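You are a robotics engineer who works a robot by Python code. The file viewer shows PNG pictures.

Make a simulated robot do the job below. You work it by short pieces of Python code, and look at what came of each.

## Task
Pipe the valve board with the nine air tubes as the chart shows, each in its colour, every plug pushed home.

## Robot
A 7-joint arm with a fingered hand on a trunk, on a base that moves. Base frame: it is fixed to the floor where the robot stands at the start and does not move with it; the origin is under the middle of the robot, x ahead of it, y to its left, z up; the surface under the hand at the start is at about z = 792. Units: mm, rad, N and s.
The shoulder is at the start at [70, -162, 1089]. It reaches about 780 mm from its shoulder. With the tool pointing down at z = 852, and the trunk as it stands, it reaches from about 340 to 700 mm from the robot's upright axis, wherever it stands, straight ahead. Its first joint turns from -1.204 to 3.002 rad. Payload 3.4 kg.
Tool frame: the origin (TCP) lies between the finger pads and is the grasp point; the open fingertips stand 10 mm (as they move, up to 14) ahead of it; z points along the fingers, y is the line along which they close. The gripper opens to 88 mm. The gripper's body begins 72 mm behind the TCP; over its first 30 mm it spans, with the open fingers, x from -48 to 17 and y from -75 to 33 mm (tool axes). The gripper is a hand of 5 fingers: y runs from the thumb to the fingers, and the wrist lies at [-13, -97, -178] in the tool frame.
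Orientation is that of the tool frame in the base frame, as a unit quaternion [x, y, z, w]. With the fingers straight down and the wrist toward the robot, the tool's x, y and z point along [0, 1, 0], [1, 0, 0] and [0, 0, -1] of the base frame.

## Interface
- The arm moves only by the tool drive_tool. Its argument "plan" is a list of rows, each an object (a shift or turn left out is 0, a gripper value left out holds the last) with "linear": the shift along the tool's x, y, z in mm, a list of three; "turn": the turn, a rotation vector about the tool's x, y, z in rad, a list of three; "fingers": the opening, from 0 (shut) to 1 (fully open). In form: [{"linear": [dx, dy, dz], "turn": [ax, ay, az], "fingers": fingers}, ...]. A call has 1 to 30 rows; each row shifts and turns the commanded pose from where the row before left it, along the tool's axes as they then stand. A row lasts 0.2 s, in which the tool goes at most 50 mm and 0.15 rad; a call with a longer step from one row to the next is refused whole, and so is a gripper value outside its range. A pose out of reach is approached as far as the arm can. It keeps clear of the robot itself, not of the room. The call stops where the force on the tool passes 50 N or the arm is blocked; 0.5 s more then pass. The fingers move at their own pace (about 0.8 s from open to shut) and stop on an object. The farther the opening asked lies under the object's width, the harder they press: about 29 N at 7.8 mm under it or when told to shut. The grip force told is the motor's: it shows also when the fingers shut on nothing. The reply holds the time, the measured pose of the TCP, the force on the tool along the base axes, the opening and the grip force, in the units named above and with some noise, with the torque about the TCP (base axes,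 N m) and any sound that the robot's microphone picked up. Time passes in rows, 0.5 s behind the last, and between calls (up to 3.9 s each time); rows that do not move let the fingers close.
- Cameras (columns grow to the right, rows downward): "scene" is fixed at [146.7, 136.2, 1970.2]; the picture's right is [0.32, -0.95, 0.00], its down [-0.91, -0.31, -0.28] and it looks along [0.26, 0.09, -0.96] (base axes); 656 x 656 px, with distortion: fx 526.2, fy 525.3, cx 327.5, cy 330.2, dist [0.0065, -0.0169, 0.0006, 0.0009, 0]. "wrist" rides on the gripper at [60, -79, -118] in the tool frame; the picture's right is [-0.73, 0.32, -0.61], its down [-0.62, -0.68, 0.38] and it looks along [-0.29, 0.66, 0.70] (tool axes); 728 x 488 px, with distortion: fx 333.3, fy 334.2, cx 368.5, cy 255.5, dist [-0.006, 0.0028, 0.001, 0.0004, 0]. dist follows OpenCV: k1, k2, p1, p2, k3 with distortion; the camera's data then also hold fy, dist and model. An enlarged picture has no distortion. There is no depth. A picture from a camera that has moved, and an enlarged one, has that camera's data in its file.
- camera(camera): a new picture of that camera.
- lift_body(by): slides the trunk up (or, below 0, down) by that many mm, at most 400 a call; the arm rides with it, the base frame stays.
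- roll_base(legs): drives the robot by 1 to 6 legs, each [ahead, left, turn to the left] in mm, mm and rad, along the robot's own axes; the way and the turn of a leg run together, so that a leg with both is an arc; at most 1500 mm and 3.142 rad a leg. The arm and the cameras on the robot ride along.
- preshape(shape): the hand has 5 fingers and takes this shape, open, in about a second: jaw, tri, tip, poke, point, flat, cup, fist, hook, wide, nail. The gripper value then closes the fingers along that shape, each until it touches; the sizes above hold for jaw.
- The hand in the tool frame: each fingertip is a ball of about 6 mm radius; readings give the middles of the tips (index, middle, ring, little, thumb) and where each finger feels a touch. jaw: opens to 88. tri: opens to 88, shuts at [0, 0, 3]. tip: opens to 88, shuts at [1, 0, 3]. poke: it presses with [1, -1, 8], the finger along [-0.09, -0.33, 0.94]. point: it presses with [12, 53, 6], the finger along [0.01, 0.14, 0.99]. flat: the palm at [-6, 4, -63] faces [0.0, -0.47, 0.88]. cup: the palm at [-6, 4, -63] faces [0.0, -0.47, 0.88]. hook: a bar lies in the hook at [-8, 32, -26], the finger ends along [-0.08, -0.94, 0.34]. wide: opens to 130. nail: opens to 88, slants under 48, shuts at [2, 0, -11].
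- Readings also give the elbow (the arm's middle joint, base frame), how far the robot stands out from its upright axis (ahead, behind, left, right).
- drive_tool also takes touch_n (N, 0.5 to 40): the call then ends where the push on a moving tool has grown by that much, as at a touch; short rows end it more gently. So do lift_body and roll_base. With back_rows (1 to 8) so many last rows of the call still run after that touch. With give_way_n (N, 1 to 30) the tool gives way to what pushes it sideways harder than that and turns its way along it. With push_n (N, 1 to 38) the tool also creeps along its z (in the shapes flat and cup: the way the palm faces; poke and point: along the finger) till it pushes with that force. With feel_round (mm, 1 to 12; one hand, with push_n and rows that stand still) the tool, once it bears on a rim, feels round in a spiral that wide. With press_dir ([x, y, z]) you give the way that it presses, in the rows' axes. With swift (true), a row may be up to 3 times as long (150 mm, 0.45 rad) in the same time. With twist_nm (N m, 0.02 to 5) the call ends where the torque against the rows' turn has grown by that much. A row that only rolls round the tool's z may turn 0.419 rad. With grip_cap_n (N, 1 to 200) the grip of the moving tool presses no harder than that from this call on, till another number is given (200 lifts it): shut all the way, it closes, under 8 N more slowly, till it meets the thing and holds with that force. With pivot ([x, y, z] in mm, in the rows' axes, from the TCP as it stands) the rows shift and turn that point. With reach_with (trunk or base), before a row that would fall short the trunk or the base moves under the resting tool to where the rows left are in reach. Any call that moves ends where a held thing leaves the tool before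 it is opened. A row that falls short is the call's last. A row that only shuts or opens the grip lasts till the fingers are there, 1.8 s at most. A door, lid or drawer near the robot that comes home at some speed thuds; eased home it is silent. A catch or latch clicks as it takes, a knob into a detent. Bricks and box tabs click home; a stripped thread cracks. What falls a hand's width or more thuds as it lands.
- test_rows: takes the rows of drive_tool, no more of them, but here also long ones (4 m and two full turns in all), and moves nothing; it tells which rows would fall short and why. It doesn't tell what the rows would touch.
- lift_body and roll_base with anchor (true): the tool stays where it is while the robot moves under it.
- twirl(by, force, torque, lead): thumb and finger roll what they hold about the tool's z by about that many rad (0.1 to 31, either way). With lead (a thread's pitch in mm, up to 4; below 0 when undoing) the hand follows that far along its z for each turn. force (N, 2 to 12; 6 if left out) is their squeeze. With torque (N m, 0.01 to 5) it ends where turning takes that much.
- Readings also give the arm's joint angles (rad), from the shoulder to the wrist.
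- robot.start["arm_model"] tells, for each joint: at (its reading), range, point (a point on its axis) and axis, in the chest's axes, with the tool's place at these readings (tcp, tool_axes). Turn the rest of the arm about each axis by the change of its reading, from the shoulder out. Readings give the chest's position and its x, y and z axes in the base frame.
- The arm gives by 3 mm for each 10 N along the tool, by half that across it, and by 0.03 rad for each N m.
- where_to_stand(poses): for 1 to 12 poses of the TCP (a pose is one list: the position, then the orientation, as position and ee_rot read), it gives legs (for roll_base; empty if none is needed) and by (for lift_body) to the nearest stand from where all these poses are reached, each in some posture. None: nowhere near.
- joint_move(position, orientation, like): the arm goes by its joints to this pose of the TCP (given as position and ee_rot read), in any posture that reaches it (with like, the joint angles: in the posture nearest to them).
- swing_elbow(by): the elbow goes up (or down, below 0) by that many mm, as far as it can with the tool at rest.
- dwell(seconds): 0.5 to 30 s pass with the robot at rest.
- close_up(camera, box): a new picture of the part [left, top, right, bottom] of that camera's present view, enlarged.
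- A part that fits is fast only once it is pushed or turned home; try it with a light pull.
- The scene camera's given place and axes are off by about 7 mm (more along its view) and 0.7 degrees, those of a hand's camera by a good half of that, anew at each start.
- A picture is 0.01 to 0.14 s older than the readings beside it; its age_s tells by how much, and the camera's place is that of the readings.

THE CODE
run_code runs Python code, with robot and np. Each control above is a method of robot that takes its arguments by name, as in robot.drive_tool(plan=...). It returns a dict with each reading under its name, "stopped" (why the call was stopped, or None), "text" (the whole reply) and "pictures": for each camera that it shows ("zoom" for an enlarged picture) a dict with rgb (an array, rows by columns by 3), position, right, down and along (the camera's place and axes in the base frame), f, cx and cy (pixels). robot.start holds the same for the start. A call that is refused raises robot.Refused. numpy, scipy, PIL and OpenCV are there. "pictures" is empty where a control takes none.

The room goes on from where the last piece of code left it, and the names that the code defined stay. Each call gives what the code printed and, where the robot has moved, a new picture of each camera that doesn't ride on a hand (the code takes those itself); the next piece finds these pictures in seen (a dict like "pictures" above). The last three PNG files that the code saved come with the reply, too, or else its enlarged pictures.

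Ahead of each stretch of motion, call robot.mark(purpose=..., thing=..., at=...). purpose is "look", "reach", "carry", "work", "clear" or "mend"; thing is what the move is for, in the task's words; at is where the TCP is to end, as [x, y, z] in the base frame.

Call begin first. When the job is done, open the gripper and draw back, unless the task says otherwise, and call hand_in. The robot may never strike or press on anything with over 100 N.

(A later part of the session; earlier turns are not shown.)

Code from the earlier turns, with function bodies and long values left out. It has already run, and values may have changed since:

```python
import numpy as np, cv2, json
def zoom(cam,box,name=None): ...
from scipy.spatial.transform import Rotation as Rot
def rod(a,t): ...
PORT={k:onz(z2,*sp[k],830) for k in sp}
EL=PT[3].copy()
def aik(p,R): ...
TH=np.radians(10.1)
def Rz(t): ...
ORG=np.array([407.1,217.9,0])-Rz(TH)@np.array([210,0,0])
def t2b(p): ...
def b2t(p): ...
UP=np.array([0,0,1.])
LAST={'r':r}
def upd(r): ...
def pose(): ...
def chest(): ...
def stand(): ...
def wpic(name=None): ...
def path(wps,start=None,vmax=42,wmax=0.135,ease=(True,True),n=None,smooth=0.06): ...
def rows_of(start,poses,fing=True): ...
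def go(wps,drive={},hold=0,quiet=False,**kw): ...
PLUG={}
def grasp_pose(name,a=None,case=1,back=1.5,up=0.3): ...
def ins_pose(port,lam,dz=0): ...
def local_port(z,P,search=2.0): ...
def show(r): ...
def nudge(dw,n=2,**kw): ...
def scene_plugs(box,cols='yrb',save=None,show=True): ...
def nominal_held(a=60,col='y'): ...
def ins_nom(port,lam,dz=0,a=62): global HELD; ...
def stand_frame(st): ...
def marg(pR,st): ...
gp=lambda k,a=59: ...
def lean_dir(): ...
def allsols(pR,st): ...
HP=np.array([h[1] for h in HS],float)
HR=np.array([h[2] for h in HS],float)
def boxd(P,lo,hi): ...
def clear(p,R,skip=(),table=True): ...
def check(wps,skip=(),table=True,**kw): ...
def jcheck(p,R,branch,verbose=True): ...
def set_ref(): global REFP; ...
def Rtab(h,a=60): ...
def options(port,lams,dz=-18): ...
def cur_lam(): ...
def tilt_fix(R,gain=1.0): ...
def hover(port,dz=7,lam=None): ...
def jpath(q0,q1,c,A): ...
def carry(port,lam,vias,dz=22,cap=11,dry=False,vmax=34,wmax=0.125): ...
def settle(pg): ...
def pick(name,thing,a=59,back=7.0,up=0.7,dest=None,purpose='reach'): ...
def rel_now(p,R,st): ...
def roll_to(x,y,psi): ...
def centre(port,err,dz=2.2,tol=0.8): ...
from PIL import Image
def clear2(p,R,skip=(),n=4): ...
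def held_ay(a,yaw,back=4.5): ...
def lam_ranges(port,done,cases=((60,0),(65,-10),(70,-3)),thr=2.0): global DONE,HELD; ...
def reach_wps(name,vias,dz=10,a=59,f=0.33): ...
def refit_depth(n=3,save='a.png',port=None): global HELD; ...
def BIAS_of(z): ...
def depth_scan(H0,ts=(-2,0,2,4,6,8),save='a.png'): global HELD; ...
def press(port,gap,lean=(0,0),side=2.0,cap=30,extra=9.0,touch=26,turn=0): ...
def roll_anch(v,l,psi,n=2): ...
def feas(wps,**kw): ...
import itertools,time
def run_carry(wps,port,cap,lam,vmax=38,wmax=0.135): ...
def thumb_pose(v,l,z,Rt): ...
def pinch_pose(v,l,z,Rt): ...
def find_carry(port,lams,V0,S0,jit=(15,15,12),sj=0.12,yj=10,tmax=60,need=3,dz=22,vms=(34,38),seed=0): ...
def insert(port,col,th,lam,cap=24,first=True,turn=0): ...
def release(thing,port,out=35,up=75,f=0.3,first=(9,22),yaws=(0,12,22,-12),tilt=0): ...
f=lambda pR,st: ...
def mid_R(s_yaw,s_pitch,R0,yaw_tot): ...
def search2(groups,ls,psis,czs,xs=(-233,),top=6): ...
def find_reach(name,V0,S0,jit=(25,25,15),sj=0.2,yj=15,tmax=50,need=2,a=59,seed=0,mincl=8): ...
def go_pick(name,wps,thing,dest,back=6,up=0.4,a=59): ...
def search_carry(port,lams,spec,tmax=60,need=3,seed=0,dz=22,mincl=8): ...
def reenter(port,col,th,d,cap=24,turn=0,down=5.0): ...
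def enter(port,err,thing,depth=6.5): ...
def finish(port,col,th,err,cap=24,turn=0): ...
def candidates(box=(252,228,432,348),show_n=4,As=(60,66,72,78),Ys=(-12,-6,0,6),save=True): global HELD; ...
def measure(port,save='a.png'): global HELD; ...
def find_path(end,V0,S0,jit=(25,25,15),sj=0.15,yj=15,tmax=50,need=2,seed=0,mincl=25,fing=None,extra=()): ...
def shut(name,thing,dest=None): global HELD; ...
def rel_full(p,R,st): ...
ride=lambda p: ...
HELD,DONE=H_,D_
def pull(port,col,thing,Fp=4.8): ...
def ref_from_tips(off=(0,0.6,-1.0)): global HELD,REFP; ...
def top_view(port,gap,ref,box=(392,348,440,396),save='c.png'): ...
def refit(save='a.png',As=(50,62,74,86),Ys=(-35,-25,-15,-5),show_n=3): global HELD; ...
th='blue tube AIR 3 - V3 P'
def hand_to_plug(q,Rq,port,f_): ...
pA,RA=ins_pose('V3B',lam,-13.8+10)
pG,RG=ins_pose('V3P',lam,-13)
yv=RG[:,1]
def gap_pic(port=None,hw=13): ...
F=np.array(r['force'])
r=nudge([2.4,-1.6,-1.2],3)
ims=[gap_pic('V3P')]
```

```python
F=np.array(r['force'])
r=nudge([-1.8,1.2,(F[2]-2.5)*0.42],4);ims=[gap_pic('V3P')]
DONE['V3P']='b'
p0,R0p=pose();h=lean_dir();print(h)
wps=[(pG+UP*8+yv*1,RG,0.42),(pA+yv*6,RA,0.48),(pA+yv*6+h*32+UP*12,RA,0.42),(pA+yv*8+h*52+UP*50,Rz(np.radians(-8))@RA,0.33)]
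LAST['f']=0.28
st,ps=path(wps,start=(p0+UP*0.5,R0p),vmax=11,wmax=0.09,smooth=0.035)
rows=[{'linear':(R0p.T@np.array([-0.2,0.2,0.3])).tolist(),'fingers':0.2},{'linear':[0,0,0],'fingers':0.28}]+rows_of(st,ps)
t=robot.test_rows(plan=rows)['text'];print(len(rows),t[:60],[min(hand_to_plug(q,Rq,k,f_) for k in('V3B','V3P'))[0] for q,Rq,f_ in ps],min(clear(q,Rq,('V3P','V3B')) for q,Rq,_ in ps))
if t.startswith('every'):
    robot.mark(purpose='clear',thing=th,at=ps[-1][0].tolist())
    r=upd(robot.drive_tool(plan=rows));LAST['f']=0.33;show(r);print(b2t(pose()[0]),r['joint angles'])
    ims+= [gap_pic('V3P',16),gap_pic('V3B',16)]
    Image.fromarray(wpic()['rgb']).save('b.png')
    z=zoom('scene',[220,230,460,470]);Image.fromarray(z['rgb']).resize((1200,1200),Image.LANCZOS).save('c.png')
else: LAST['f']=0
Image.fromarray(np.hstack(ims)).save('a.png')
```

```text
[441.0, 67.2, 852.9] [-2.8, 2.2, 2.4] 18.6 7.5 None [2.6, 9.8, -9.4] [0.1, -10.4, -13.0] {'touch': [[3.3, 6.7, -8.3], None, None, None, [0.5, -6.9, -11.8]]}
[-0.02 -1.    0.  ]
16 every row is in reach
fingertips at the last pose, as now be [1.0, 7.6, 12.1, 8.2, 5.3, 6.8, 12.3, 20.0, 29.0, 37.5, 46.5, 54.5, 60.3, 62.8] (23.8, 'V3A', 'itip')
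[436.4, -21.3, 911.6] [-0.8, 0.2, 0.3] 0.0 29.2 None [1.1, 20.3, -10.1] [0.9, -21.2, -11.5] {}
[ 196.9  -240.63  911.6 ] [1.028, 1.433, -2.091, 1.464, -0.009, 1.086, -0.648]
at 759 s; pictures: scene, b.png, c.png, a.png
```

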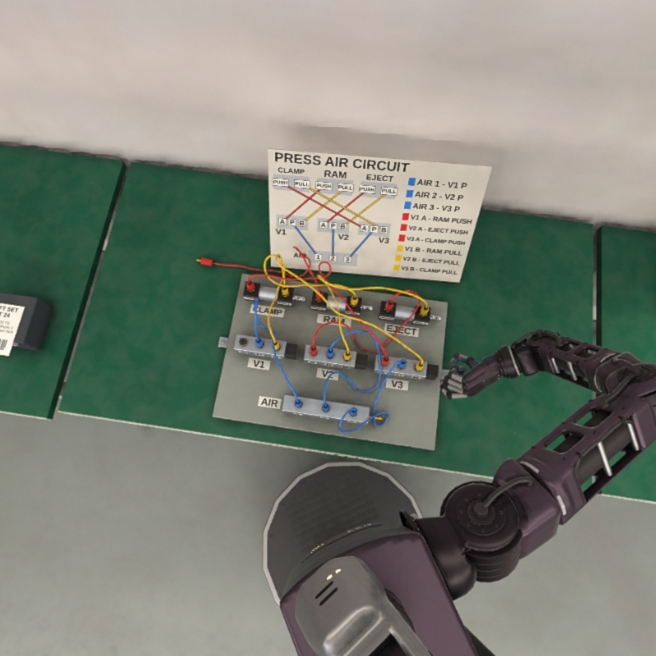

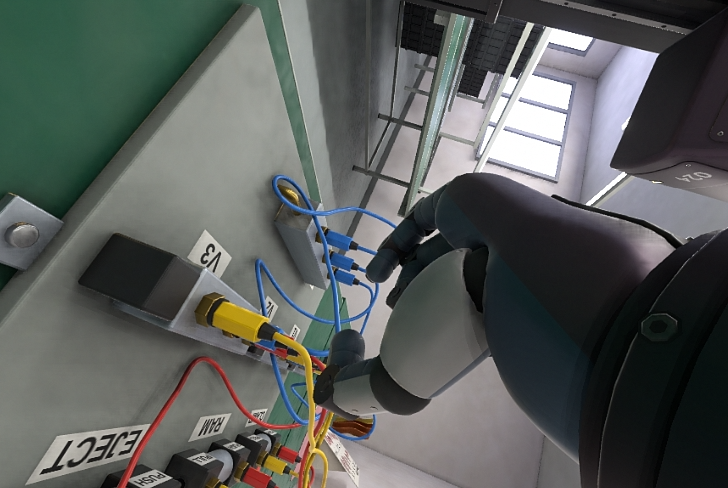

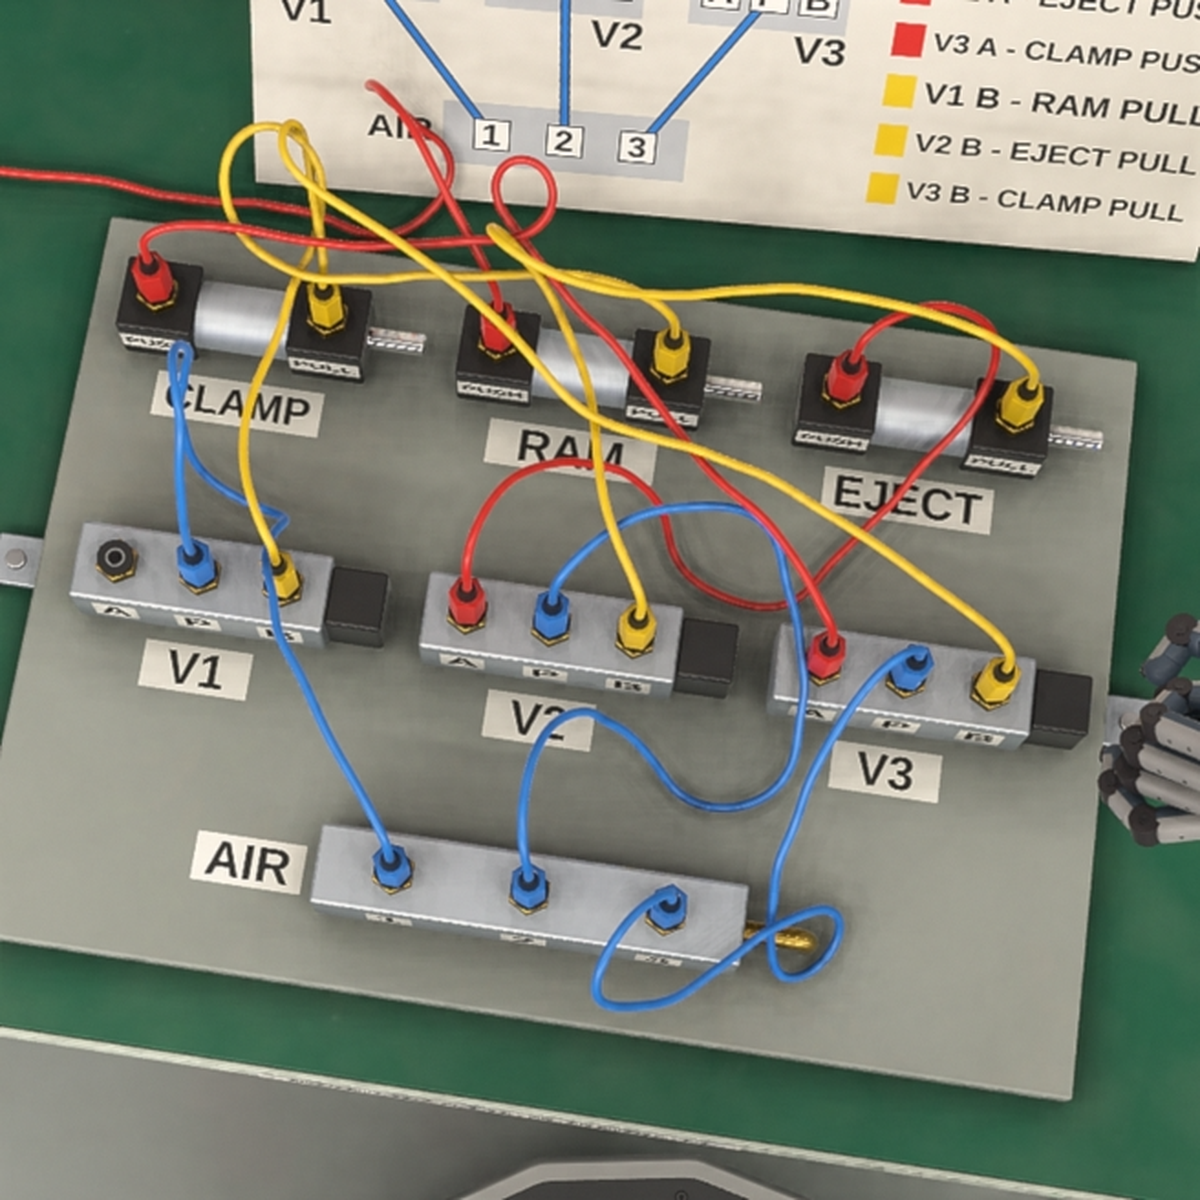

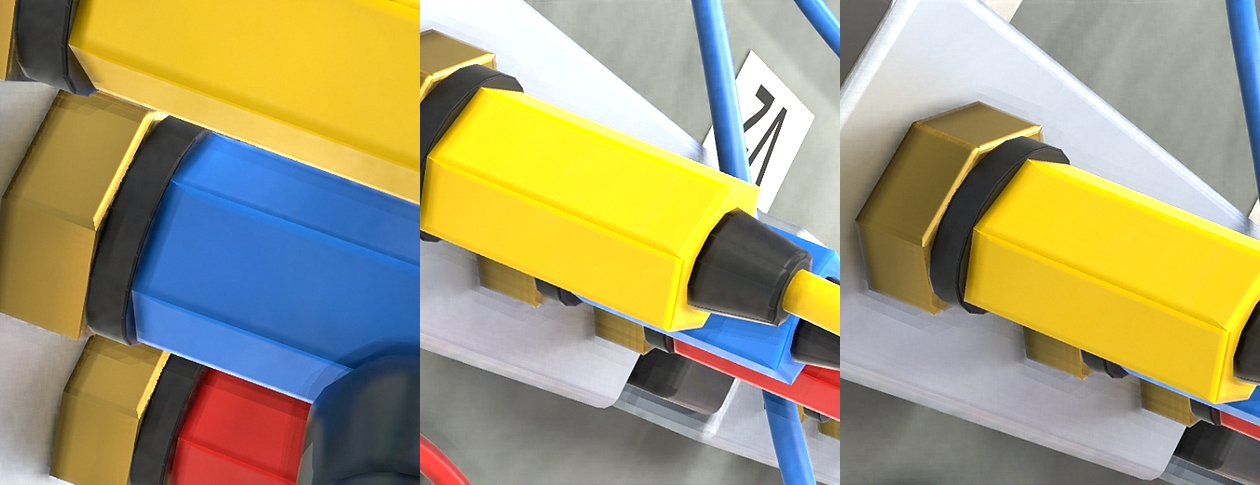

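```python
th='red tube V1 A - RAM PUSH'
o=scene_plugs([180,235,260,295],cols='r',save='a.png')
c_,h_,_=min(o,key=lambda t:np.linalg.norm(t[0][:2]-PLUG['rL2'][0][:2]));print(c_-PLUG['rL2'][0],np.degrees(h_-PLUG['rL2'][1]))
print(lam_ranges('V1A',list(DONE)))
for lam in (125,135,145):
    print(lam);_=search2([[gp('rL2')],[ins_nom('V1A',lam,-16,a=68)]],(250,330,400,470),(0,15,30,45),(1170,1220,1270),top=4)
```

```text
0 r table [408.31 330.45] hdg 87 (112, 0.1, 0.15) 128
1 r table [360.04 211.08] hdg 112 (20, 0.08, -0.12) 62
[ 0.15 -0.25  0.  ] 1.1230888394142593
[[[60, 162]], [[60, 168]], [[60, 165]]]
125
(0.52, (-233, 400, 30, 1270), [(0.52, 'flip-', 0), (0.56, 'flip-', 0)])
(0.51, (-233, 330, 30, 1270), [(0.55, 'flip+', 0), (0.51, 'flip-', 0)])
(0.45, (-233, 330, 45, 1270), [(0.68, 'flip-', 0), (0.45, 'flip-', 0)])
(0.45, (-233, 470, 15, 1220), [(0.52, 'flip+', 0), (0.45, 'norm', 0)])
135
(0.54, (-233, 330, 30, 1270), [(0.55, 'flip+', 0), (0.54, 'flip-', 0)])
(0.51, (-233, 400, 30, 1270), [(0.52, 'flip-', 0), (0.51, 'flip-', 0)])
(0.49, (-233, 250, 30, 1270), [(0.49, 'flip+', 0), (0.5, 'flip-', 0)])
(0.48, (-233, 250, 45, 1270), [(0.67, 'flip+', 0), (0.48, 'flip-', 0)])
145
(0.54, (-233, 330, 30, 1270), [(0.55, 'flip+', 0), (0.54, 'flip-', 0)])
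(0.5, (-233, 250, 45, 1270), [(0.67, 'flip+', 0), (0.5, 'flip-', 0)])
(0.5, (-233, 470, 15, 1220), [(0.52, 'flip+', 0), (0.5, 'norm', 0)])
(0.49, (-233, 250, 30, 1270), [(0.49, 'flip+', 0), (0.55, 'flip-', 0)])
at 759 s; pictures: a.png
```

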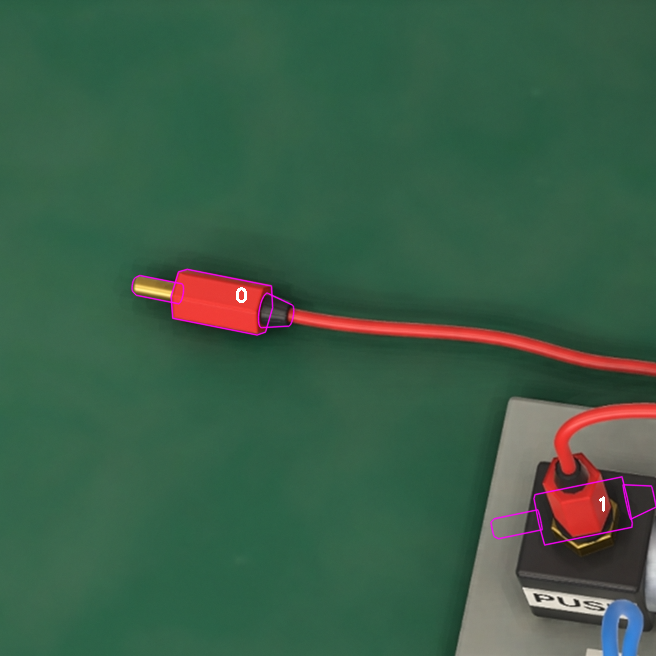

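```python
PLUG['rL2']=(c_,h_,'r')
ST_R=(-233,325,33,1270)
pg,Rp=grasp_pose('rL2',a=59,back=6,up=0.4)
print(clear(pg+[0,0,10],Rp,table=False),'wrist',b2t(pg+Rp@np.array([-13,-97,-178])),[(s[0],s[1],s[3]) for s in allsols((pg,Rp),ST_R)])
pe,Re=rel_now(pg+[0,0,260],Rp,ST_R);print(b2t(pe),f((pe,Re),stand()))
p0,R0=pose();print(np.degrees(Rot.from_matrix(Re@R0.T).as_rotvec()))
rng=np.random.default_rng(2);U=rng.uniform;res=[];bad={};t0=time.time();k=0
yt=(np.degrees(np.arctan2(Re[1,1],Re[0,1])-np.arctan2(R0[1,1],R0[0,1])))%360-360;print('yaw',yt,np.degrees(Rot.from_matrix(mid_R(1,-1,R0,yt)@Re.T).as_rotvec()))
while time.time()-t0<100 and len(res)<3:
    s=min(1,k/3);k+=1
    V=[(np.array([220,-235,1010])+s*U(-1,1,3)*25,0.2+s*U(-.1,.15),0.15+s*U(-.15,.2)),(np.array([310,-190,1060])+s*U(-1,1,3)*30,0.6+s*U(-.2,.2),0.45+s*U(-.25,.3))]
    w=[(t2b(v),mid_R(a,-b,R0,yt),0.33) for v,a,b in V]+[(pe,Re,0.33)]
    ok,n,t=feas(w,wmax=0.145)
    if not ok: kk='up'+t[t.find(':',20):][:22];bad[kk]=bad.get(kk,0)+1;continue
    ok,n2,t=feas(w+[(pe-[0,0,200],Re)],vmax=49,wmax=0.149,ease=(False,False))
    if not ok: kk='down'+t[t.find(':',20):][:22];bad[kk]=bad.get(kk,0)+1;continue
    res.append(w);print([(v.round().tolist(),round(a,2),round(b,2)) for v,a,b in V],n,n2,min(clear(q,Rq) for q,Rq,_ in path(w)[1]))
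print(bad)
```

```text
(10.8, 'CLAMP_PUSH', 'flange') wrist [306.51 231.04 922.77] [('norm', 0.31, array([ 111.,  120., 1057.])), ('flip-', 0.34, array([ 188.,  157., 1145.])), ('flip+', 0.58, array([ 173.,  137., 1129.]))]
[ 407.59 -130.89 1036.89] [('norm', 0.62, [1.5, 1.3, -1.9, 1.8, -2.2, 0.8, -2.1]), ('flip-', 0.1, [-0.9, 2.5, -0.1, 1.8, -0.1, -0.3, 2.8]), ('flip+', 0.64, [1.5, 1.3, -1.9, 1.8, 0.9, -0.8, 1.0])]
[   2.24  119.01 -119.95]
yaw -164.04931922912107 [ 0.89  0.61 -0.  ]
[([220.0, -235.0, 1010.0], 0.2, 0.15), ([310.0, -190.0, 1060.0], 0.6, 0.45)] 25 25 (61.2, 'V3B', 'ttip')
[([221.0, -241.0, 1009.0], 0.22, 0.15), ([313.0, -181.0, 1064.0], 0.59, 0.4)] 25 25 (61.0, 'V3B', 'ttip')
[([215.0, -235.0, 1023.0], 0.26, 0.12), ([327.0, -191.0, 1068.0], 0.5, 0.32)] 25 25 (60.7, 'V3B', 'ttip')
{}
at 759 s; pictures: scene
```

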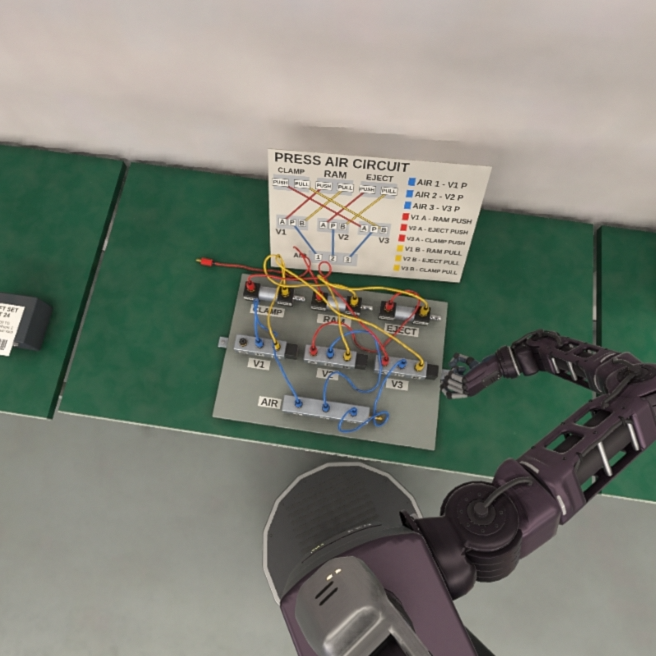

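```python
for a_ in (59,62,64,66): print(a_,clear(*grasp_pose('rL2',a=a_,back=6,up=0.4),table=False))
pg,Rp=grasp_pose('rL2',a=64,back=6,up=0.4)
pe,Re=rel_now(pg+[0,0,260],Rp,ST_R)
w=res[0][:2]+[(pe,Re,0.33)]
ok=feas(w,wmax=0.145)[0] and feas(w+[(pe-[0,0,200],Re)],vmax=49,wmax=0.149,ease=(False,False))[0];print(ok)
if ok:
    robot.mark(purpose='reach',thing=th,at=pg.tolist())
    r=go(w,quiet=True,wmax=0.145);show(r);print(r['joint angles'])
    if not r['stopped']: r=roll_to(-234,325,33)
    print(stand(),b2t(pose()[0]),r['joint angles'],'elbow',b2t(r['elbow']))
    Image.fromarray(wpic()['rgb']).save('b.png')
    wps=reach_wps('rL2',[],a=64)
    print(feas(wps)[:2],feas(wps+[(pg,Rp)],vmax=36)[:2],min(clear(q,Rq,table=False) for q,Rq,_ in path(wps+[(pg,Rp)])[1]),f((pg,Rp),stand()))
```

```text
59 (8.5, 'CLAMP_PUSH', 'flange')
62 (13.9, 'CLAMP_PUSH', 'flange')
64 (17.7, 'CLAMP_PUSH', 'flange')
66 (21.5, 'CLAMP_PUSH', 'flange')
True
[626.8, 121.3, 1037.9] [0.3, 0.0, -0.4] 0.0 28.7 None [1.1, 20.3, -10.1] [0.9, -21.2, -11.5] {}
[-0.942, 2.096, 0.298, 1.77, 0.585, -0.391, 2.269]
[551.5, 578.0, 1038.2] [-0.2, 0.3, -0.3] 0.0 28.7 None [1.1, 20.3, -10.1] [0.9, -21.2, -11.5] {}
stand [-226.23  328.08   33.   1289.8 ]
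[-226.23  328.08   33.   1289.8 ] [ 415.31  329.2  1038.2 ] [-0.941, 2.093, 0.3, 1.772, 0.585, -0.389, 2.269] elbow [ 185.94   91.33 1363.  ]
(False, 9) (False, 10) (17.7, 'CLAMP_PUSH', 'flange') [('norm', 0.12, [0.8, 0.8, -1.8, 1.0, 0.0, 1.3, -0.9]), ('flip-', 0.07, [1.0, 0.8, -2.2, 1.0, -2.8, -1.3, 2.0]), ('flip+', 0.07, [0.6, 0.8, -1.2, 1.0, 2.7, -1.3, 2.4])]
at 768 s; pictures: scene, b.png
```

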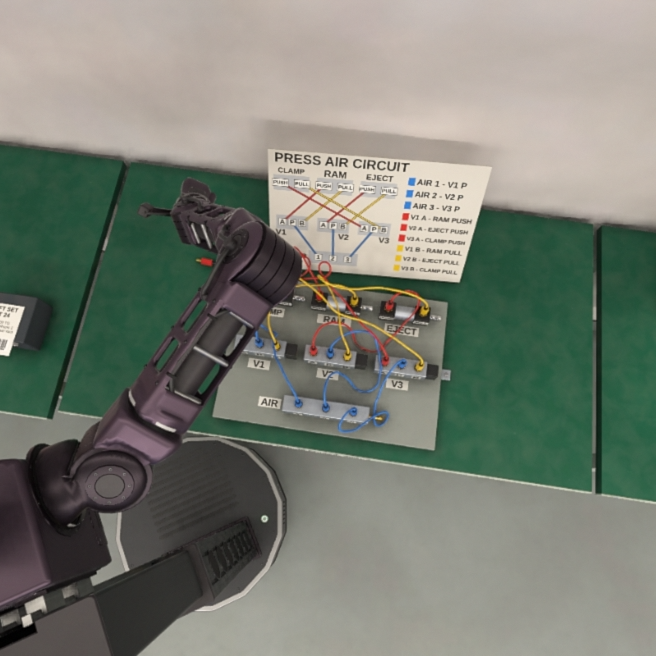

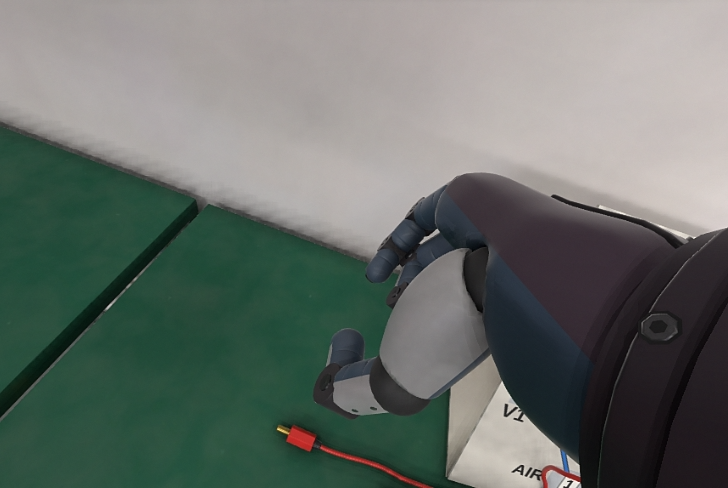

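```python
s_=stand()
for cz in (1220,1235,1250,1265):
    st=(s_[0],s_[1],s_[2],cz);dz=s_[3]-cz
    w=[(pg+[0,0,dz+50],Rp),(pg+[0,0,dz],Rp)]
    print(cz,[(s[0],s[1]) for s in allsols((pg,Rp),st)],[(s[0],s[1]) for s in allsols(ins_nom('V1A',138,-16,a=72),st)],feas(w)[:2])
```

```text
1220 [('norm', 0.25), ('flip-', 0.11), ('flip+', 0.17)] [('norm', 0.08), ('flip+', 0.08)] (False, 7)
1235 [('norm', 0.23), ('flip-', 0.1), ('flip+', 0.15)] [('norm', 0.13), ('flip+', 0.13)] (False, 8)
1250 [('norm', 0.21), ('flip-', 0.15), ('flip+', 0.15)] [('norm', 0.14), ('flip+', 0.14)] (False, 8)
1265 [('norm', 0.18), ('flip-', 0.13), ('flip+', 0.11)] [('norm', 0.15), ('flip+', 0.14)] (False, 8)
at 768 s; pictures: scene
```

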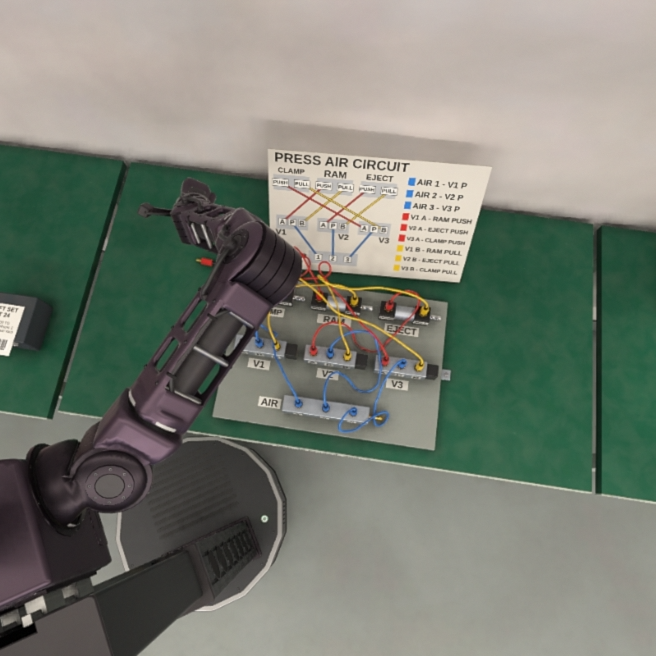

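```python
print(feas([(pg+[0,0,90],Rp),(pg+[0,0,40],Rp)])[2])
print([(s[0],s[1]) for s in allsols(gp('rL2'),ST_R)],[(s[0],s[1]) for s in allsols(ins_nom('V1A',135,-16,a=68),ST_R)])
```

```text
would fall short: row 3, 4, 5, 6, 7, 8 (row 3: joint 1, 7 at its end (1 is at the shoulder); short by 14.0 mm and 0.0 rad; another posture of the arm reaches the last pose; with reach_with the robot looks for a place from which the rows are in reach)
[('norm', 0.06), ('flip-', 0.02), ('flip+', 0.02)] [('norm', 0.19), ('flip+', 0.19)]
at 768 s; pictures: scene
```

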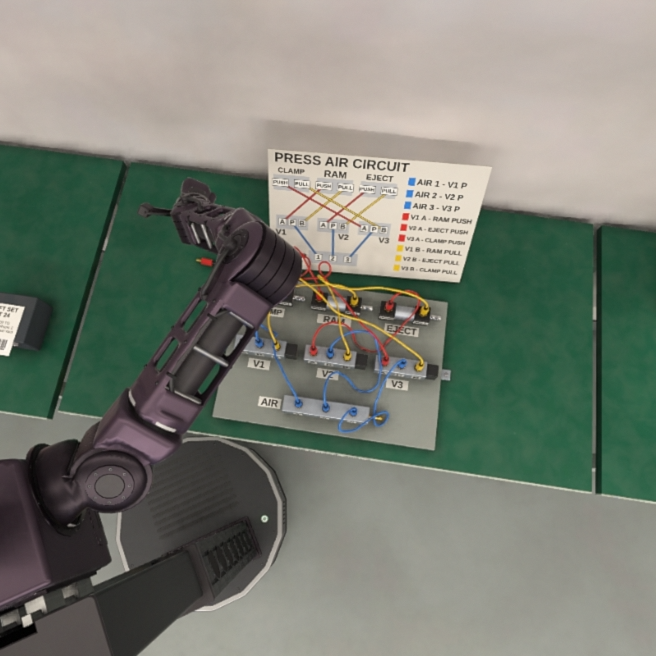

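```python
am=robot.start['arm_model'];print(type(am),list(am.keys()) if isinstance(am,dict) else '')
TA=np.array(am['tool_axes'],float);q_now=np.array(LAST['r']['joint angles']);c,A=chest();p,R=pose()
best=None
for cand in (TA,TA.T):
    R0=cand;Q,m,E=aik(A.T@(p-c),A.T@R);e=np.abs(Q-q_now).max(1).min() if len(Q) else 9;print(e)
    if best is None or e<best[0]:best=(e,cand)
R0=best[1]
s_=stand()
for cz in (1200,1220,1235,1250,1265):
    st=(s_[0],s_[1],s_[2],cz)
    print(cz,[(s[0],s[1],s[2].round(1).tolist()) for s in allsols((pg,Rp),st)],[[(s[0],s[1]) for s in allsols(ins_nom('V1A',l_,-16,a=72),st)] for l_ in (130,145)])
```

```text
<class 'dict'> ['at', 'range', 'point', 'axis', 'slides', 'tcp', 'tool_axes']
0.06907619159535194
0.06911119092540652
1200 [('norm', 0.29, [0.2, 0.8, -0.3, 1.4, -2.6, 0.7, -2.1]), ('flip-', 0.28, [1.3, 1.0, -2.2, 1.4, -0.1, -0.4, 2.7]), ('flip+', 0.96, [0.8, 1.1, -1.5, 1.4, 0.3, -0.4, 2.0])] [[('norm', 0.09), ('flip-', 0.29)], [('norm', 0.27), ('flip-', 0.27)]]
1220 [('norm', 0.29, [0.2, 0.7, -0.3, 1.3, -2.6, 0.6, -2.2]), ('flip-', 0.4, [1.1, 1.0, -2.0, 1.3, -0.0, -0.4, 2.6]), ('flip+', 0.88, [0.8, 1.0, -1.4, 1.3, 0.3, -0.4, 2.0])] [[('norm', 0.12), ('flip-', 0.36)], [('norm', 0.31), ('flip-', 0.35)]]
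1235 [('norm', 0.29, [0.2, 0.7, -0.3, 1.3, -2.6, 0.6, -2.3]), ('flip-', 0.38, [1.1, 1.0, -2.0, 1.3, -0.1, -0.3, 2.6]), ('flip+', 0.82, [0.8, 1.0, -1.6, 1.3, 0.2, -0.4, 2.1])] [[('norm', 0.15), ('flip-', 0.42)], [('norm', 0.33), ('flip-', 0.41)]]
1250 [('norm', 0.3, [0.2, 0.6, -0.3, 1.2, -2.6, 0.6, -2.3]), ('flip-', 0.52, [0.9, 1.0, -1.8, 1.2, -0.0, -0.3, 2.5]), ('flip+', 0.76, [0.8, 1.0, -1.5, 1.2, 0.2, -0.3, 2.1])] [[('norm', 0.18), ('flip-', 0.49)], [('norm', 0.37), ('flip-', 0.47)]]
1265 [('norm', 0.32, [0.2, 0.6, -0.3, 1.1, -2.5, 0.5, -2.4]), ('flip-', 0.5, [0.9, 0.9, -1.7, 1.1, -0.1, -0.3, 2.5]), ('flip+', 0.68, [0.7, 0.9, -1.5, 1.1, 0.1, -0.3, 2.1])] [[('norm', 0.22), ('flip-', 0.55)], [('norm', 0.4), ('flip-', 0.5)]]
at 768 s; pictures: none, as the robot has not moved
```

```python
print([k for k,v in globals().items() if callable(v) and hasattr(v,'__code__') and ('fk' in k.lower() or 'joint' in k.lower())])
PT=np.array(am['point'],float);AXs=np.array(am['axis'],float);Qat=np.array(am['at'],float);TCP0=np.array(am['tcp'],float)
def fk2(q,st):
    c,A=stand_frame(st);Rr=np.eye(3);t=np.zeros(3);el=None
    for i in range(7):
        G=rod(AXs[i],q[i]-Qat[i]);t=t+Rr@(PT[i]-G@PT[i]);Rr=Rr@G
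        if i==2: el=Rr@EL+t
    return c+A@(Rr@TCP0+t),A@Rr@R0,c+A@el
pp,RR,el=fk2(q_now,stand());print(pp-pose()[0],b2t(el))
st=(s_[0],s_[1],s_[2],1265)
for dz in (110,150):
    sol=[s for s in allsols((pg+[0,0,dz],Rp),st) if s[0]=='flip+'][0];print(dz,sol)
    for u in np.linspace(0,1,6):
        pp,RR,el=fk2(q_now+(sol[2]-q_now)*u,st);print('  ',b2t(pp).round(),b2t(el).round(),clear(pp,RR),round(np.degrees(Rot.from_matrix(RR@Rp.T).magnitude())))
```

```text
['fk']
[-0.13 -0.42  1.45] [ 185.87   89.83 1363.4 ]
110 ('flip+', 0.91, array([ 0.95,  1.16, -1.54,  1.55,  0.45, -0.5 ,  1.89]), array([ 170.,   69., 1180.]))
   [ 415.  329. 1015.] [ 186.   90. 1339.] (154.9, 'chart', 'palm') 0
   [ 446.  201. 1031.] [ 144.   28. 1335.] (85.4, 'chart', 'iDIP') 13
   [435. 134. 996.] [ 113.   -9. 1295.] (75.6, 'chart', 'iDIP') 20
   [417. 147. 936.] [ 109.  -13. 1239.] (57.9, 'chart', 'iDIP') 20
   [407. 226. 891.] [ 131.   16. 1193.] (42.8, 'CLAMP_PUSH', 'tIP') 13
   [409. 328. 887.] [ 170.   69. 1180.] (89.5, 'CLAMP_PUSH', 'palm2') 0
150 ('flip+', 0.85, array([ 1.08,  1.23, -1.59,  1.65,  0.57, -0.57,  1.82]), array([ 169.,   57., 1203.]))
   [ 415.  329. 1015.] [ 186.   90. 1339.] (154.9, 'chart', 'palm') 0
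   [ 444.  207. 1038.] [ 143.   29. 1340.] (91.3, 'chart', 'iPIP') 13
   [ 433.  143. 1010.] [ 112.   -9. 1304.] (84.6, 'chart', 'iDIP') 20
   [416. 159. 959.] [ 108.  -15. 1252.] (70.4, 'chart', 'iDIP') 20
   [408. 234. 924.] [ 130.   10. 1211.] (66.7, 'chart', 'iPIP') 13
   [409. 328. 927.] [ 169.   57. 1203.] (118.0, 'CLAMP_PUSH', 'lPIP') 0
at 768 s; pictures: none, as the robot has not moved
```

```python
rng=np.random.default_rng(3);U=rng.uniform;out=[];bad={};t0=time.time();pc,Rc=pose();off=UP*25
while time.time()-t0<70 and len(out)<4:
    vs=[]
    for zz,sc in((960,1.0),(890,0.7)):
        v=np.array([408,335,zz])+sc*np.array([U(-45,30),U(-10,50),U(-10,10)]);Rv=Rot.from_rotvec(np.radians(sc*U(-1,1,3)*[12,12,22])).as_matrix()@Rp
        vs.append((t2b(v)+off,Rv,0.33))
    w=vs+[(pg+off+[0,0,45],Rp,0.33),(pg+off+[0,0,10],Rp,0.33)]
    ok,n,t=feas(w)
    if ok and feas(w+[(pg+off,Rp)],vmax=36)[0]:
        out.append(w);print([(b2t(q[0]-off).round().tolist(),np.degrees(Rot.from_matrix(q[1]@Rp.T).as_rotvec()).round().tolist()) for q in vs],n,min(clear(q-off,Rq,table=False) for q,Rq,_ in path(w)[1]))
    else: kk=t[t.find(':',20):][:22];bad[kk]=bad.get(kk,0)+1
print(bad)
```

```text
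{': joint 1, 7 at its en': 195, ': joint 1 at its end (': 38, ': joint 1, 2, 7 at its': 2, ': joint 1, 2 at its en': 1}
at 768 s; pictures: scene
```

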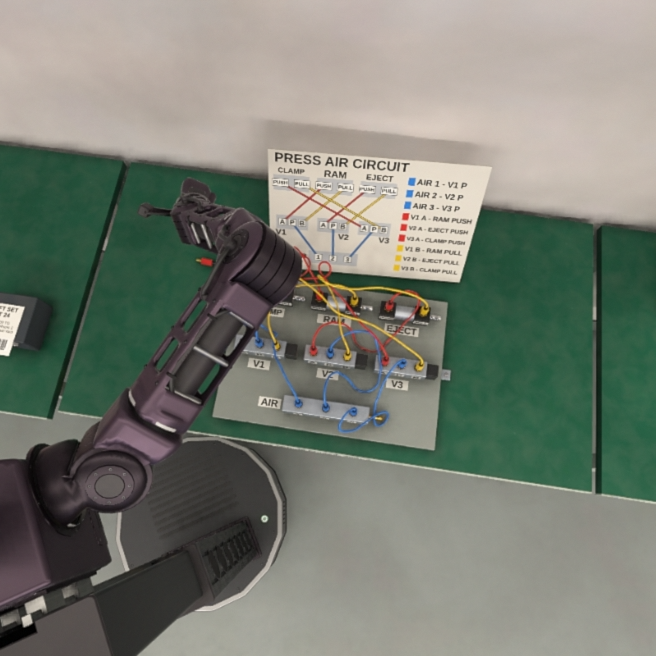

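```python
c,A=chest();p,R=pose();Q,m,E=aik(A.T@(p-c),A.T@R);Ew=E@A.T+c
for q,mm,e in zip(Q,m,Ew):
    if q[5]<0 and q[1]>1.2 or (q[5]<0 and mm>0.3): 
        if e[2]>1150: print(q.round(2),round(mm,2),b2t(e).round())
```

```text
[-0.91  2.55 -0.19  1.77 -0.56 -0.37 -2.43] 0.02 [ 198.  201. 1424.]
[-0.89  2.49 -0.13  1.77 -0.43 -0.34 -2.61] 0.08 [ 197.  184. 1420.]
[-0.89  2.43 -0.08  1.77 -0.28 -0.31 -2.82] 0.14 [ 197.  167. 1414.]
[-0.88  2.3   0.04  1.77  0.08 -0.3   2.98] 0.02 [ 194.  136. 1399.]
[-0.89  2.24  0.11  1.77  0.26 -0.31  2.74] 0.26 [ 192.  121. 1390.]
[-0.9   2.18  0.18  1.77  0.41 -0.33  2.52] 0.25 [ 190.  108. 1379.]
[-0.93  2.12  0.26  1.77  0.54 -0.37  2.34] 0.22 [ 187.   95. 1367.]
[-0.97  2.06  0.36  1.77  0.64 -0.41  2.18] 0.18 [ 185.   83. 1354.]
[-1.02  2.    0.47  1.77  0.71 -0.45  2.04] 0.13 [ 182.   73. 1341.]
[-1.11  1.95  0.61  1.77  0.77 -0.5   1.93] 0.05 [ 178.   64. 1326.]
[ 1.82 -0.09  2.22  1.77 -0.8  -1.05 -1.31] 0.31 [ 173.  401. 1348.]
[ 1.92  1.24 -2.37  1.77  0.8  -0.55  1.83] 0.2 [ 175.   56. 1311.]
[ 1.77  1.28 -2.16  1.77  0.83 -0.61  1.74] 0.41 [ 171.   50. 1295.]
[ 1.56  1.31 -1.9   1.77  0.85 -0.66  1.65] 0.67 [ 167.   45. 1279.]
[ 1.32  1.32 -1.6   1.77  0.86 -0.71  1.58] 0.7 [ 163.   41. 1262.]
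[ 1.07  1.31 -1.3   1.77  0.86 -0.77  1.51] 0.64 [ 159.   39. 1246.]
[ 0.86  1.29 -1.04  1.77  0.86 -0.82  1.44] 0.59 [ 155.   38. 1229.]
[ 0.69  1.25 -0.82  1.77  0.85 -0.88  1.38] 0.54 [ 151.   39. 1212.]
[ 0.57  1.2  -0.64  1.77  0.84 -0.93  1.32] 0.48 [ 147.   42. 1195.]
[ 0.48  1.15 -0.5   1.77  0.82 -0.99  1.26] 0.43 [ 142.   46. 1178.]
[ 0.42  1.1  -0.38  1.77  0.81 -1.04  1.2 ] 0.38 [ 138.   52. 1162.]
at 768 s; pictures: none, as the robot has not moved
```

```python
HELD=nominal_held(68,'r');s_=stand()
for cz in (1090,1130,1170,1210,1250,1290):
    st=(s_[0],s_[1],s_[2],cz);c,A=stand_frame(st);o=[]
    for pR in [(pg,Rp)]+[ins_pose('V1A',l_,-16) for l_ in (125,140,155)]:
        Q,m,E=aik(A.T@(pR[0]-c),A.T@pR[1]);k=(Q[:,1]>1.5)&(Q[:,0]<0.3)
        o.append((round(m[k].max(),2),Q[k][m[k].argmax()].round(1).tolist()) if k.any() else None)
    print(cz,o)
for d1 in (170,185,200):
    print(d1,feas([(pg+[0,0,d1+10],Rp),(pg+[0,0,d1-2],Rp)],vmax=25)[:2])
print(robot.test_rows(plan=[{'linear':[0,0,0]}])['text'][:100]);print({k:v for k,v in LAST['r'].items() if 'trunk' in k or 'lift' in k or 'body' in k})
```

```text
1090 [(np.float64(0.04), [-1.1, 2.4, -0.0, 1.7, 2.7, 0.4, 0.5]), None, None, None]
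1130 [None, None, None, None]
1170 [None, None, None, None]
1210 [None, None, None, None]
1250 [None, None, None, None]
1290 [None, None, None, None]
170 (False, 6)
185 (False, 6)
200 (True, 5)
every row is in reach
fingertips at the last pose, as now bent (base frame): [[572.0, 577.0, 1048.0]
{'trunk travel left (down, up)': [-777.0, 163.0]}
at 768 s; pictures: scene
```

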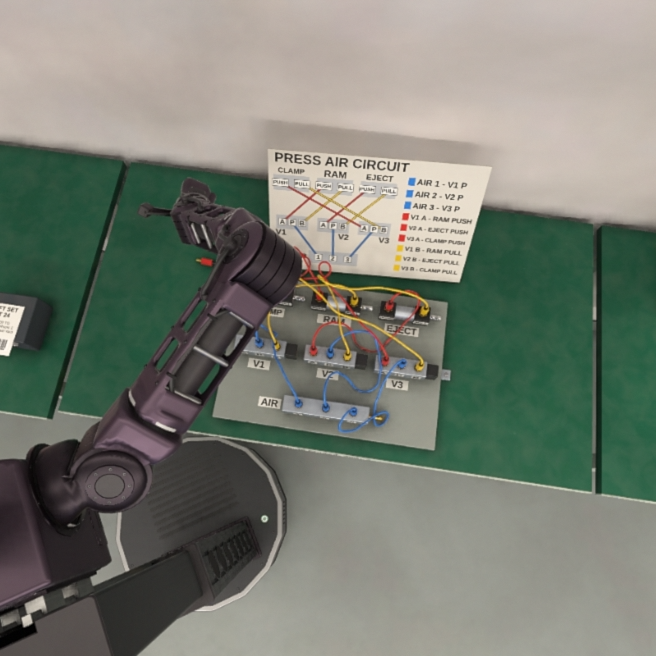

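```python
s_=stand();st=tuple(s_);c,A=stand_frame(st);pc,Rc=pose();cands=[]
def tubes_clear(pp,RR):
    P=((pp+HP@RR.T)-ORG)@Rz(TH);return (boxd(P,(215,-200,780),(460,215,975))-HR).min()
for dz in (130,170,210,250):
  for dl in (0,40):
    pt=pg+t2b((0,dl,0))-t2b((0,0,0))+[0,0,dz];Q,m,E=aik(A.T@(pt-c),A.T@Rp)
    for q,mm in zip(Q,m):
        if mm<0.3 or q[5]>0 or q[2]>0.5:continue
        ps=[fk2(q_now+(q-q_now)*u,st) for u in np.linspace(0,1,11)];P=np.array([x[0] for x in ps]);L=np.linalg.norm(np.diff(P,axis=0),axis=1).sum()
        cands.append((round(L+dz),dz,dl,round(mm,2),round(min(tubes_clear(x[0],x[1]) for x in ps)),min(clear(x[0],x[1])[0] for x in ps),q.round(2),b2t(ps[-1][2]).round(),b2t(P[5]).round()))
cands.sort(key=lambda t:t[0])
for x in cands[:8]:print(x)
print()
for x in [x for x in cands if x[4]>15][:8]:print(x)
```

```text
(558, 170, 0, np.float64(0.61), -5, 72.0, array([ 0.33,  1.04, -0.52,  1.64,  0.65, -0.8 ,  1.29]), array([ 127.,   57., 1138.]), array([ 442.,  164., 1026.]))
(559, 170, 0, np.float64(0.66), -4, 72.4, array([ 0.4 ,  1.09, -0.65,  1.64,  0.65, -0.76,  1.36]), array([ 134.,   53., 1153.]), array([ 440.,  163., 1025.]))
(559, 170, 0, np.float64(0.57), -5, 71.5, array([ 0.28,  0.99, -0.42,  1.64,  0.65, -0.84,  1.21]), array([ 120.,   61., 1124.]), array([ 443.,  164., 1027.]))
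(559, 210, 0, np.float64(0.51), 27, 86.9, array([ 0.35,  1.08, -0.46,  1.73,  0.71, -0.9 ,  1.27]), array([ 130.,   50., 1151.]), array([ 442.,  177., 1043.]))
(560, 210, 0, np.float64(0.56), 27, 87.3, array([ 0.42,  1.13, -0.58,  1.73,  0.72, -0.86,  1.34]), array([ 136.,   46., 1166.]), array([ 440.,  176., 1042.]))
(561, 210, 0, np.float64(0.46), 27, 86.4, array([ 0.3 ,  1.02, -0.35,  1.73,  0.7 , -0.95,  1.2 ]), array([ 124.,   56., 1136.]), array([ 443.,  176., 1044.]))
(562, 170, 0, np.float64(0.53), -5, 71.0, array([ 0.25,  0.93, -0.32,  1.64,  0.64, -0.88,  1.14]), array([ 113.,   67., 1111.]), array([ 445.,  164., 1028.]))
(563, 170, 0, np.float64(0.7), -4, 72.8, array([ 0.49,  1.13, -0.79,  1.64,  0.64, -0.72,  1.44]), array([ 141.,   52., 1167.]), array([ 438.,  161., 1023.]))

(559, 210, 0, np.float64(0.51), 27, 86.9, array([ 0.35,  1.08, -0.46,  1.73,  0.71, -0.9 ,  1.27]), array([ 130.,   50., 1151.]), array([ 442.,  177., 1043.]))
(560, 210, 0, np.float64(0.56), 27, 87.3, array([ 0.42,  1.13, -0.58,  1.73,  0.72, -0.86,  1.34]), array([ 136.,   46., 1166.]), array([ 440.,  176., 1042.]))
(561, 210, 0, np.float64(0.46), 27, 86.4, array([ 0.3 ,  1.02, -0.35,  1.73,  0.7 , -0.95,  1.2 ]), array([ 124.,   56., 1136.]), array([ 443.,  176., 1044.]))
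(564, 210, 0, np.float64(0.6), 26, 87.6, array([ 0.51,  1.18, -0.73,  1.73,  0.72, -0.81,  1.41]), array([ 142.,   44., 1182.]), array([ 439.,  173., 1042.]))
(566, 210, 0, np.float64(0.42), 26, 85.6, array([ 0.27,  0.96, -0.26,  1.73,  0.69, -0.99,  1.13]), array([ 118.,   62., 1121.]), array([ 444.,  175., 1045.]))
(571, 250, 0, np.float64(0.45), 59, 101.6, array([ 0.44,  1.16, -0.51,  1.79,  0.78, -0.96,  1.3 ]), array([ 139.,   42., 1178.]), array([ 441.,  186., 1061.]))
(571, 250, 0, np.float64(0.4), 59, 101.1, array([ 0.38,  1.1 , -0.39,  1.79,  0.77, -1.01,  1.24]), array([ 134.,   47., 1162.]), array([ 443.,  186., 1061.]))
(572, 210, 0, np.float64(0.37), 26, 84.9, array([ 0.24,  0.9 , -0.18,  1.73,  0.67, -1.04,  1.07]), array([ 112.,   71., 1107.]), array([ 446.,  173., 1046.]))
at 768 s; pictures: none, as the robot has not moved
```

```python
robot.mark(purpose='reach',thing=th,at=pg.tolist())
r=upd(robot.joint_move(position=(pg+[0,0,225]).tolist(),orientation=Rot.from_matrix(Rp).as_quat().tolist(),like=[0.5,1.18,-0.7,1.75,0.74,-0.85,1.4]));show(r);print(r['joint angles'],'elbow',b2t(r['elbow']))
if not r['stopped']:
    r=upd(robot.lift_body(by=float(1262-stand()[3])));show(r)
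wps=reach_wps('rL2',[],a=64)
print(stand(),feas(wps)[:2],feas(wps+[(pg,Rp)],vmax=36)[:2],min(clear(q,Rq,table=False) for q,Rq,_ in path(wps+[(pg,Rp)])[1]))
```

```text
[543.8, 575.3, 1001.7] [0.5, 0.2, 0.0] 0.1 28.7 None [1.1, 20.3, -10.1] [0.9, -21.2, -11.5] {}
[0.468, 1.168, -0.623, 1.754, 0.74, -0.876, 1.365] elbow [ 136.51   45.9  1177.4 ]
[544.8, 574.9, 972.1] [0.8, 0.2, -0.5] 0.1 28.7 None [1.1, 20.3, -10.1] [0.9, -21.2, -11.5] {}
[-226.83  328.09   33.   1262.5 ] (True, 7) (True, 8) (17.7, 'CLAMP_PUSH', 'flange')
at 772 s; pictures: scene
```

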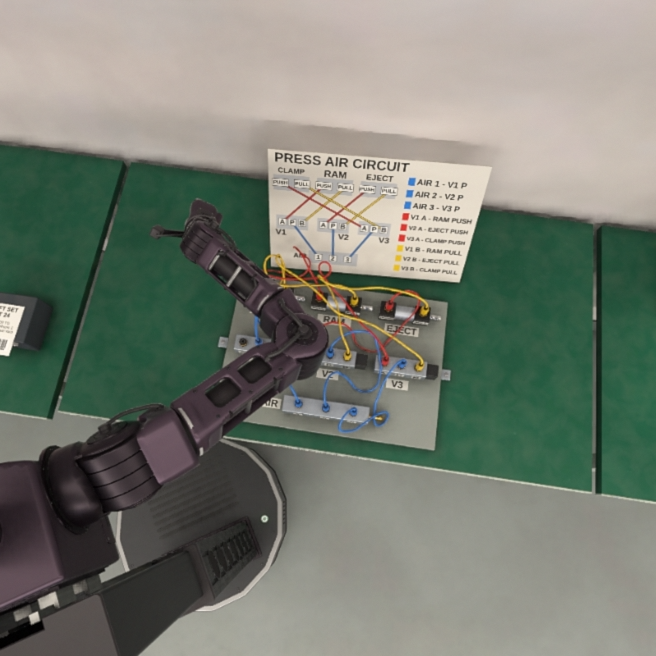

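```python
SKEW=[]
ok=go_pick('rL2',wps,th,PORT['V1A']+[0,0,25],a=64);print(ok,'elbow',b2t(LAST['r']['elbow']))
```

```text
[547.2, 577.0, 787.5] [0.1, -0.5, -0.6] 0.1 28.7 None [1.1, 20.3, -10.1] [0.9, -21.2, -11.5] {}
[0.377, 0.831, -0.738, 1.187, 0.532, -0.426, 1.276]
rL2 wrist [544.29 577.74 787.  ] 97.6 d [-0.1  -0.27] 0.4 (101, 0.06, 0.01)
[544.2, 573.9, 775.7] [-1.0, 0.0, 1.6] 0.0 29.5 stopped in row 6: the force on the tool changed by as much as was asked; the commanded pose now lies on the row's line, as far along as the tool got [1.0, 20.8, -10.6] [1.8, -21.0, -12.1] {'touch': [[-2.8, 16.9, -5.0], None, None, None, [-1.9, -23.0, -5.1]], 'stopped in row 6': "the force on the tool changed by as much as was asked; the commanded pose now lies on the row's line, as far along as the tool got"}
off [-0.72 -1.42 -0.84]
[544.6, 574.2, 775.5] [0.3, 0.3, 0.7] 2.6 14.5 None [2.9, 7.9, -9.6] [2.4, -19.0, -12.0] {'mean force': [-0.39, -0.17, 1.03], 'touch': [[-0.2, 6.9, -8.1], None, None, None, [0.2, -15.9, -8.7]]}
[544.8, 574.7, 789.8] [-0.4, -0.5, 0.0] 3.8 10.2 None [2.9, 7.9, -9.6] [1.9, -16.5, -11.5] {'touch': [[4.3, 4.6, -11.1], None, None, None, [1.8, -11.4, -10.3]]}
held c [ 9.82 -4.22 -9.68] a 63.1 yaw -5.5 hexx [-0.17 -0.98  0.12] tip [33.78 -6.8   2.49] +- [0.   0.01 0.02] (83, 0.01, -0.02) [77, 77, 77, 77, 77] | world axis [-0.23  0.97 -0.02]
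pinch on axis [  3.17  -3.5  -13.06] behind centre 7.5
deeper than the tips by 1.7
True elbow [ 121.46  101.7  1063.8 ]
at 778 s; pictures: scene, b.png, a.png
```

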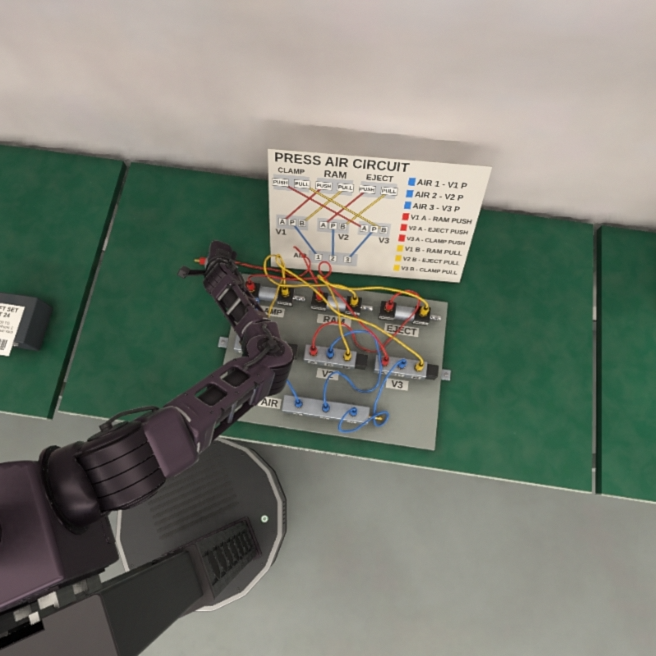

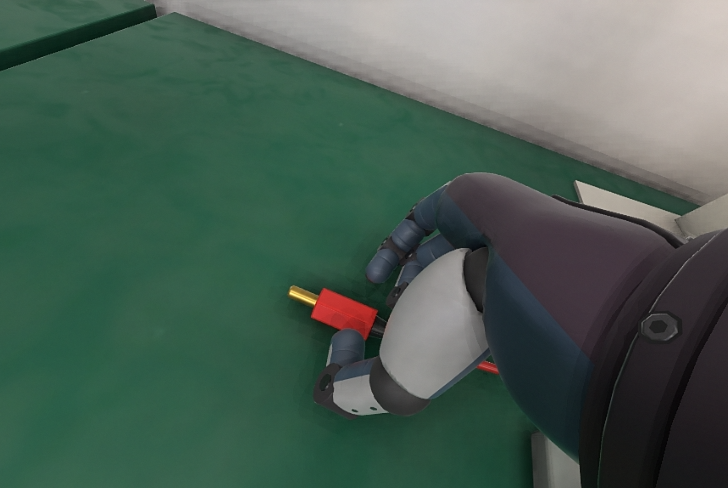

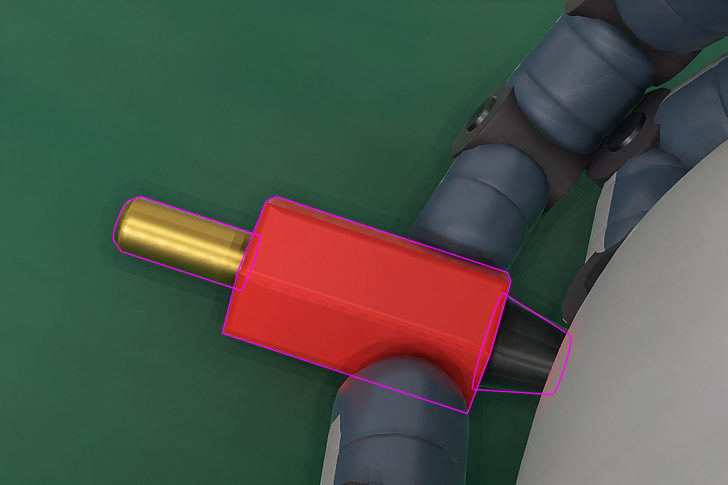

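```python
options('V1A',(125,135,145,155))
C=find_carry('V1A',[140,135,145,130,148],[(395,332,865),(325,305,925),(240,235,925)],[0.05,0.45,0.92],jit=(12,12,10),need=3,tmax=70)
for lam,w in C: print(lam,min(clear(q,Rq,('V1A',),False) for q,Rq,_ in path(w,vmax=34)[1]))
```

```text
125 cam [ 83. 255. 845.] (14.8, 'V1P', 'ttip') [('norm', 0.27), ('flip-', 0.5)]
135 cam [ 75. 232. 845.] (12.3, 'V1P', 'ttip') [('norm', 0.35), ('flip-', 0.48)]
145 cam [ 70. 207. 845.] (10.1, 'V1P', 'ttip') [('norm', 0.46), ('flip-', 0.48)]
155 cam [ 70. 183. 845.] (7.5, 'V1P', 'tIP') [('norm', 0.45), ('flip-', 0.46), ('flip+', 0.48)]
140 [[395.0, 332.0, 865.0], [325.0, 305.0, 925.0], [240.0, 235.0, 925.0]] [0.05 0.45 0.92] [ 0. -0.  0.] 17
{}
140 (20.2, 'V1P', 'ttip')
at 778 s; pictures: scene
```

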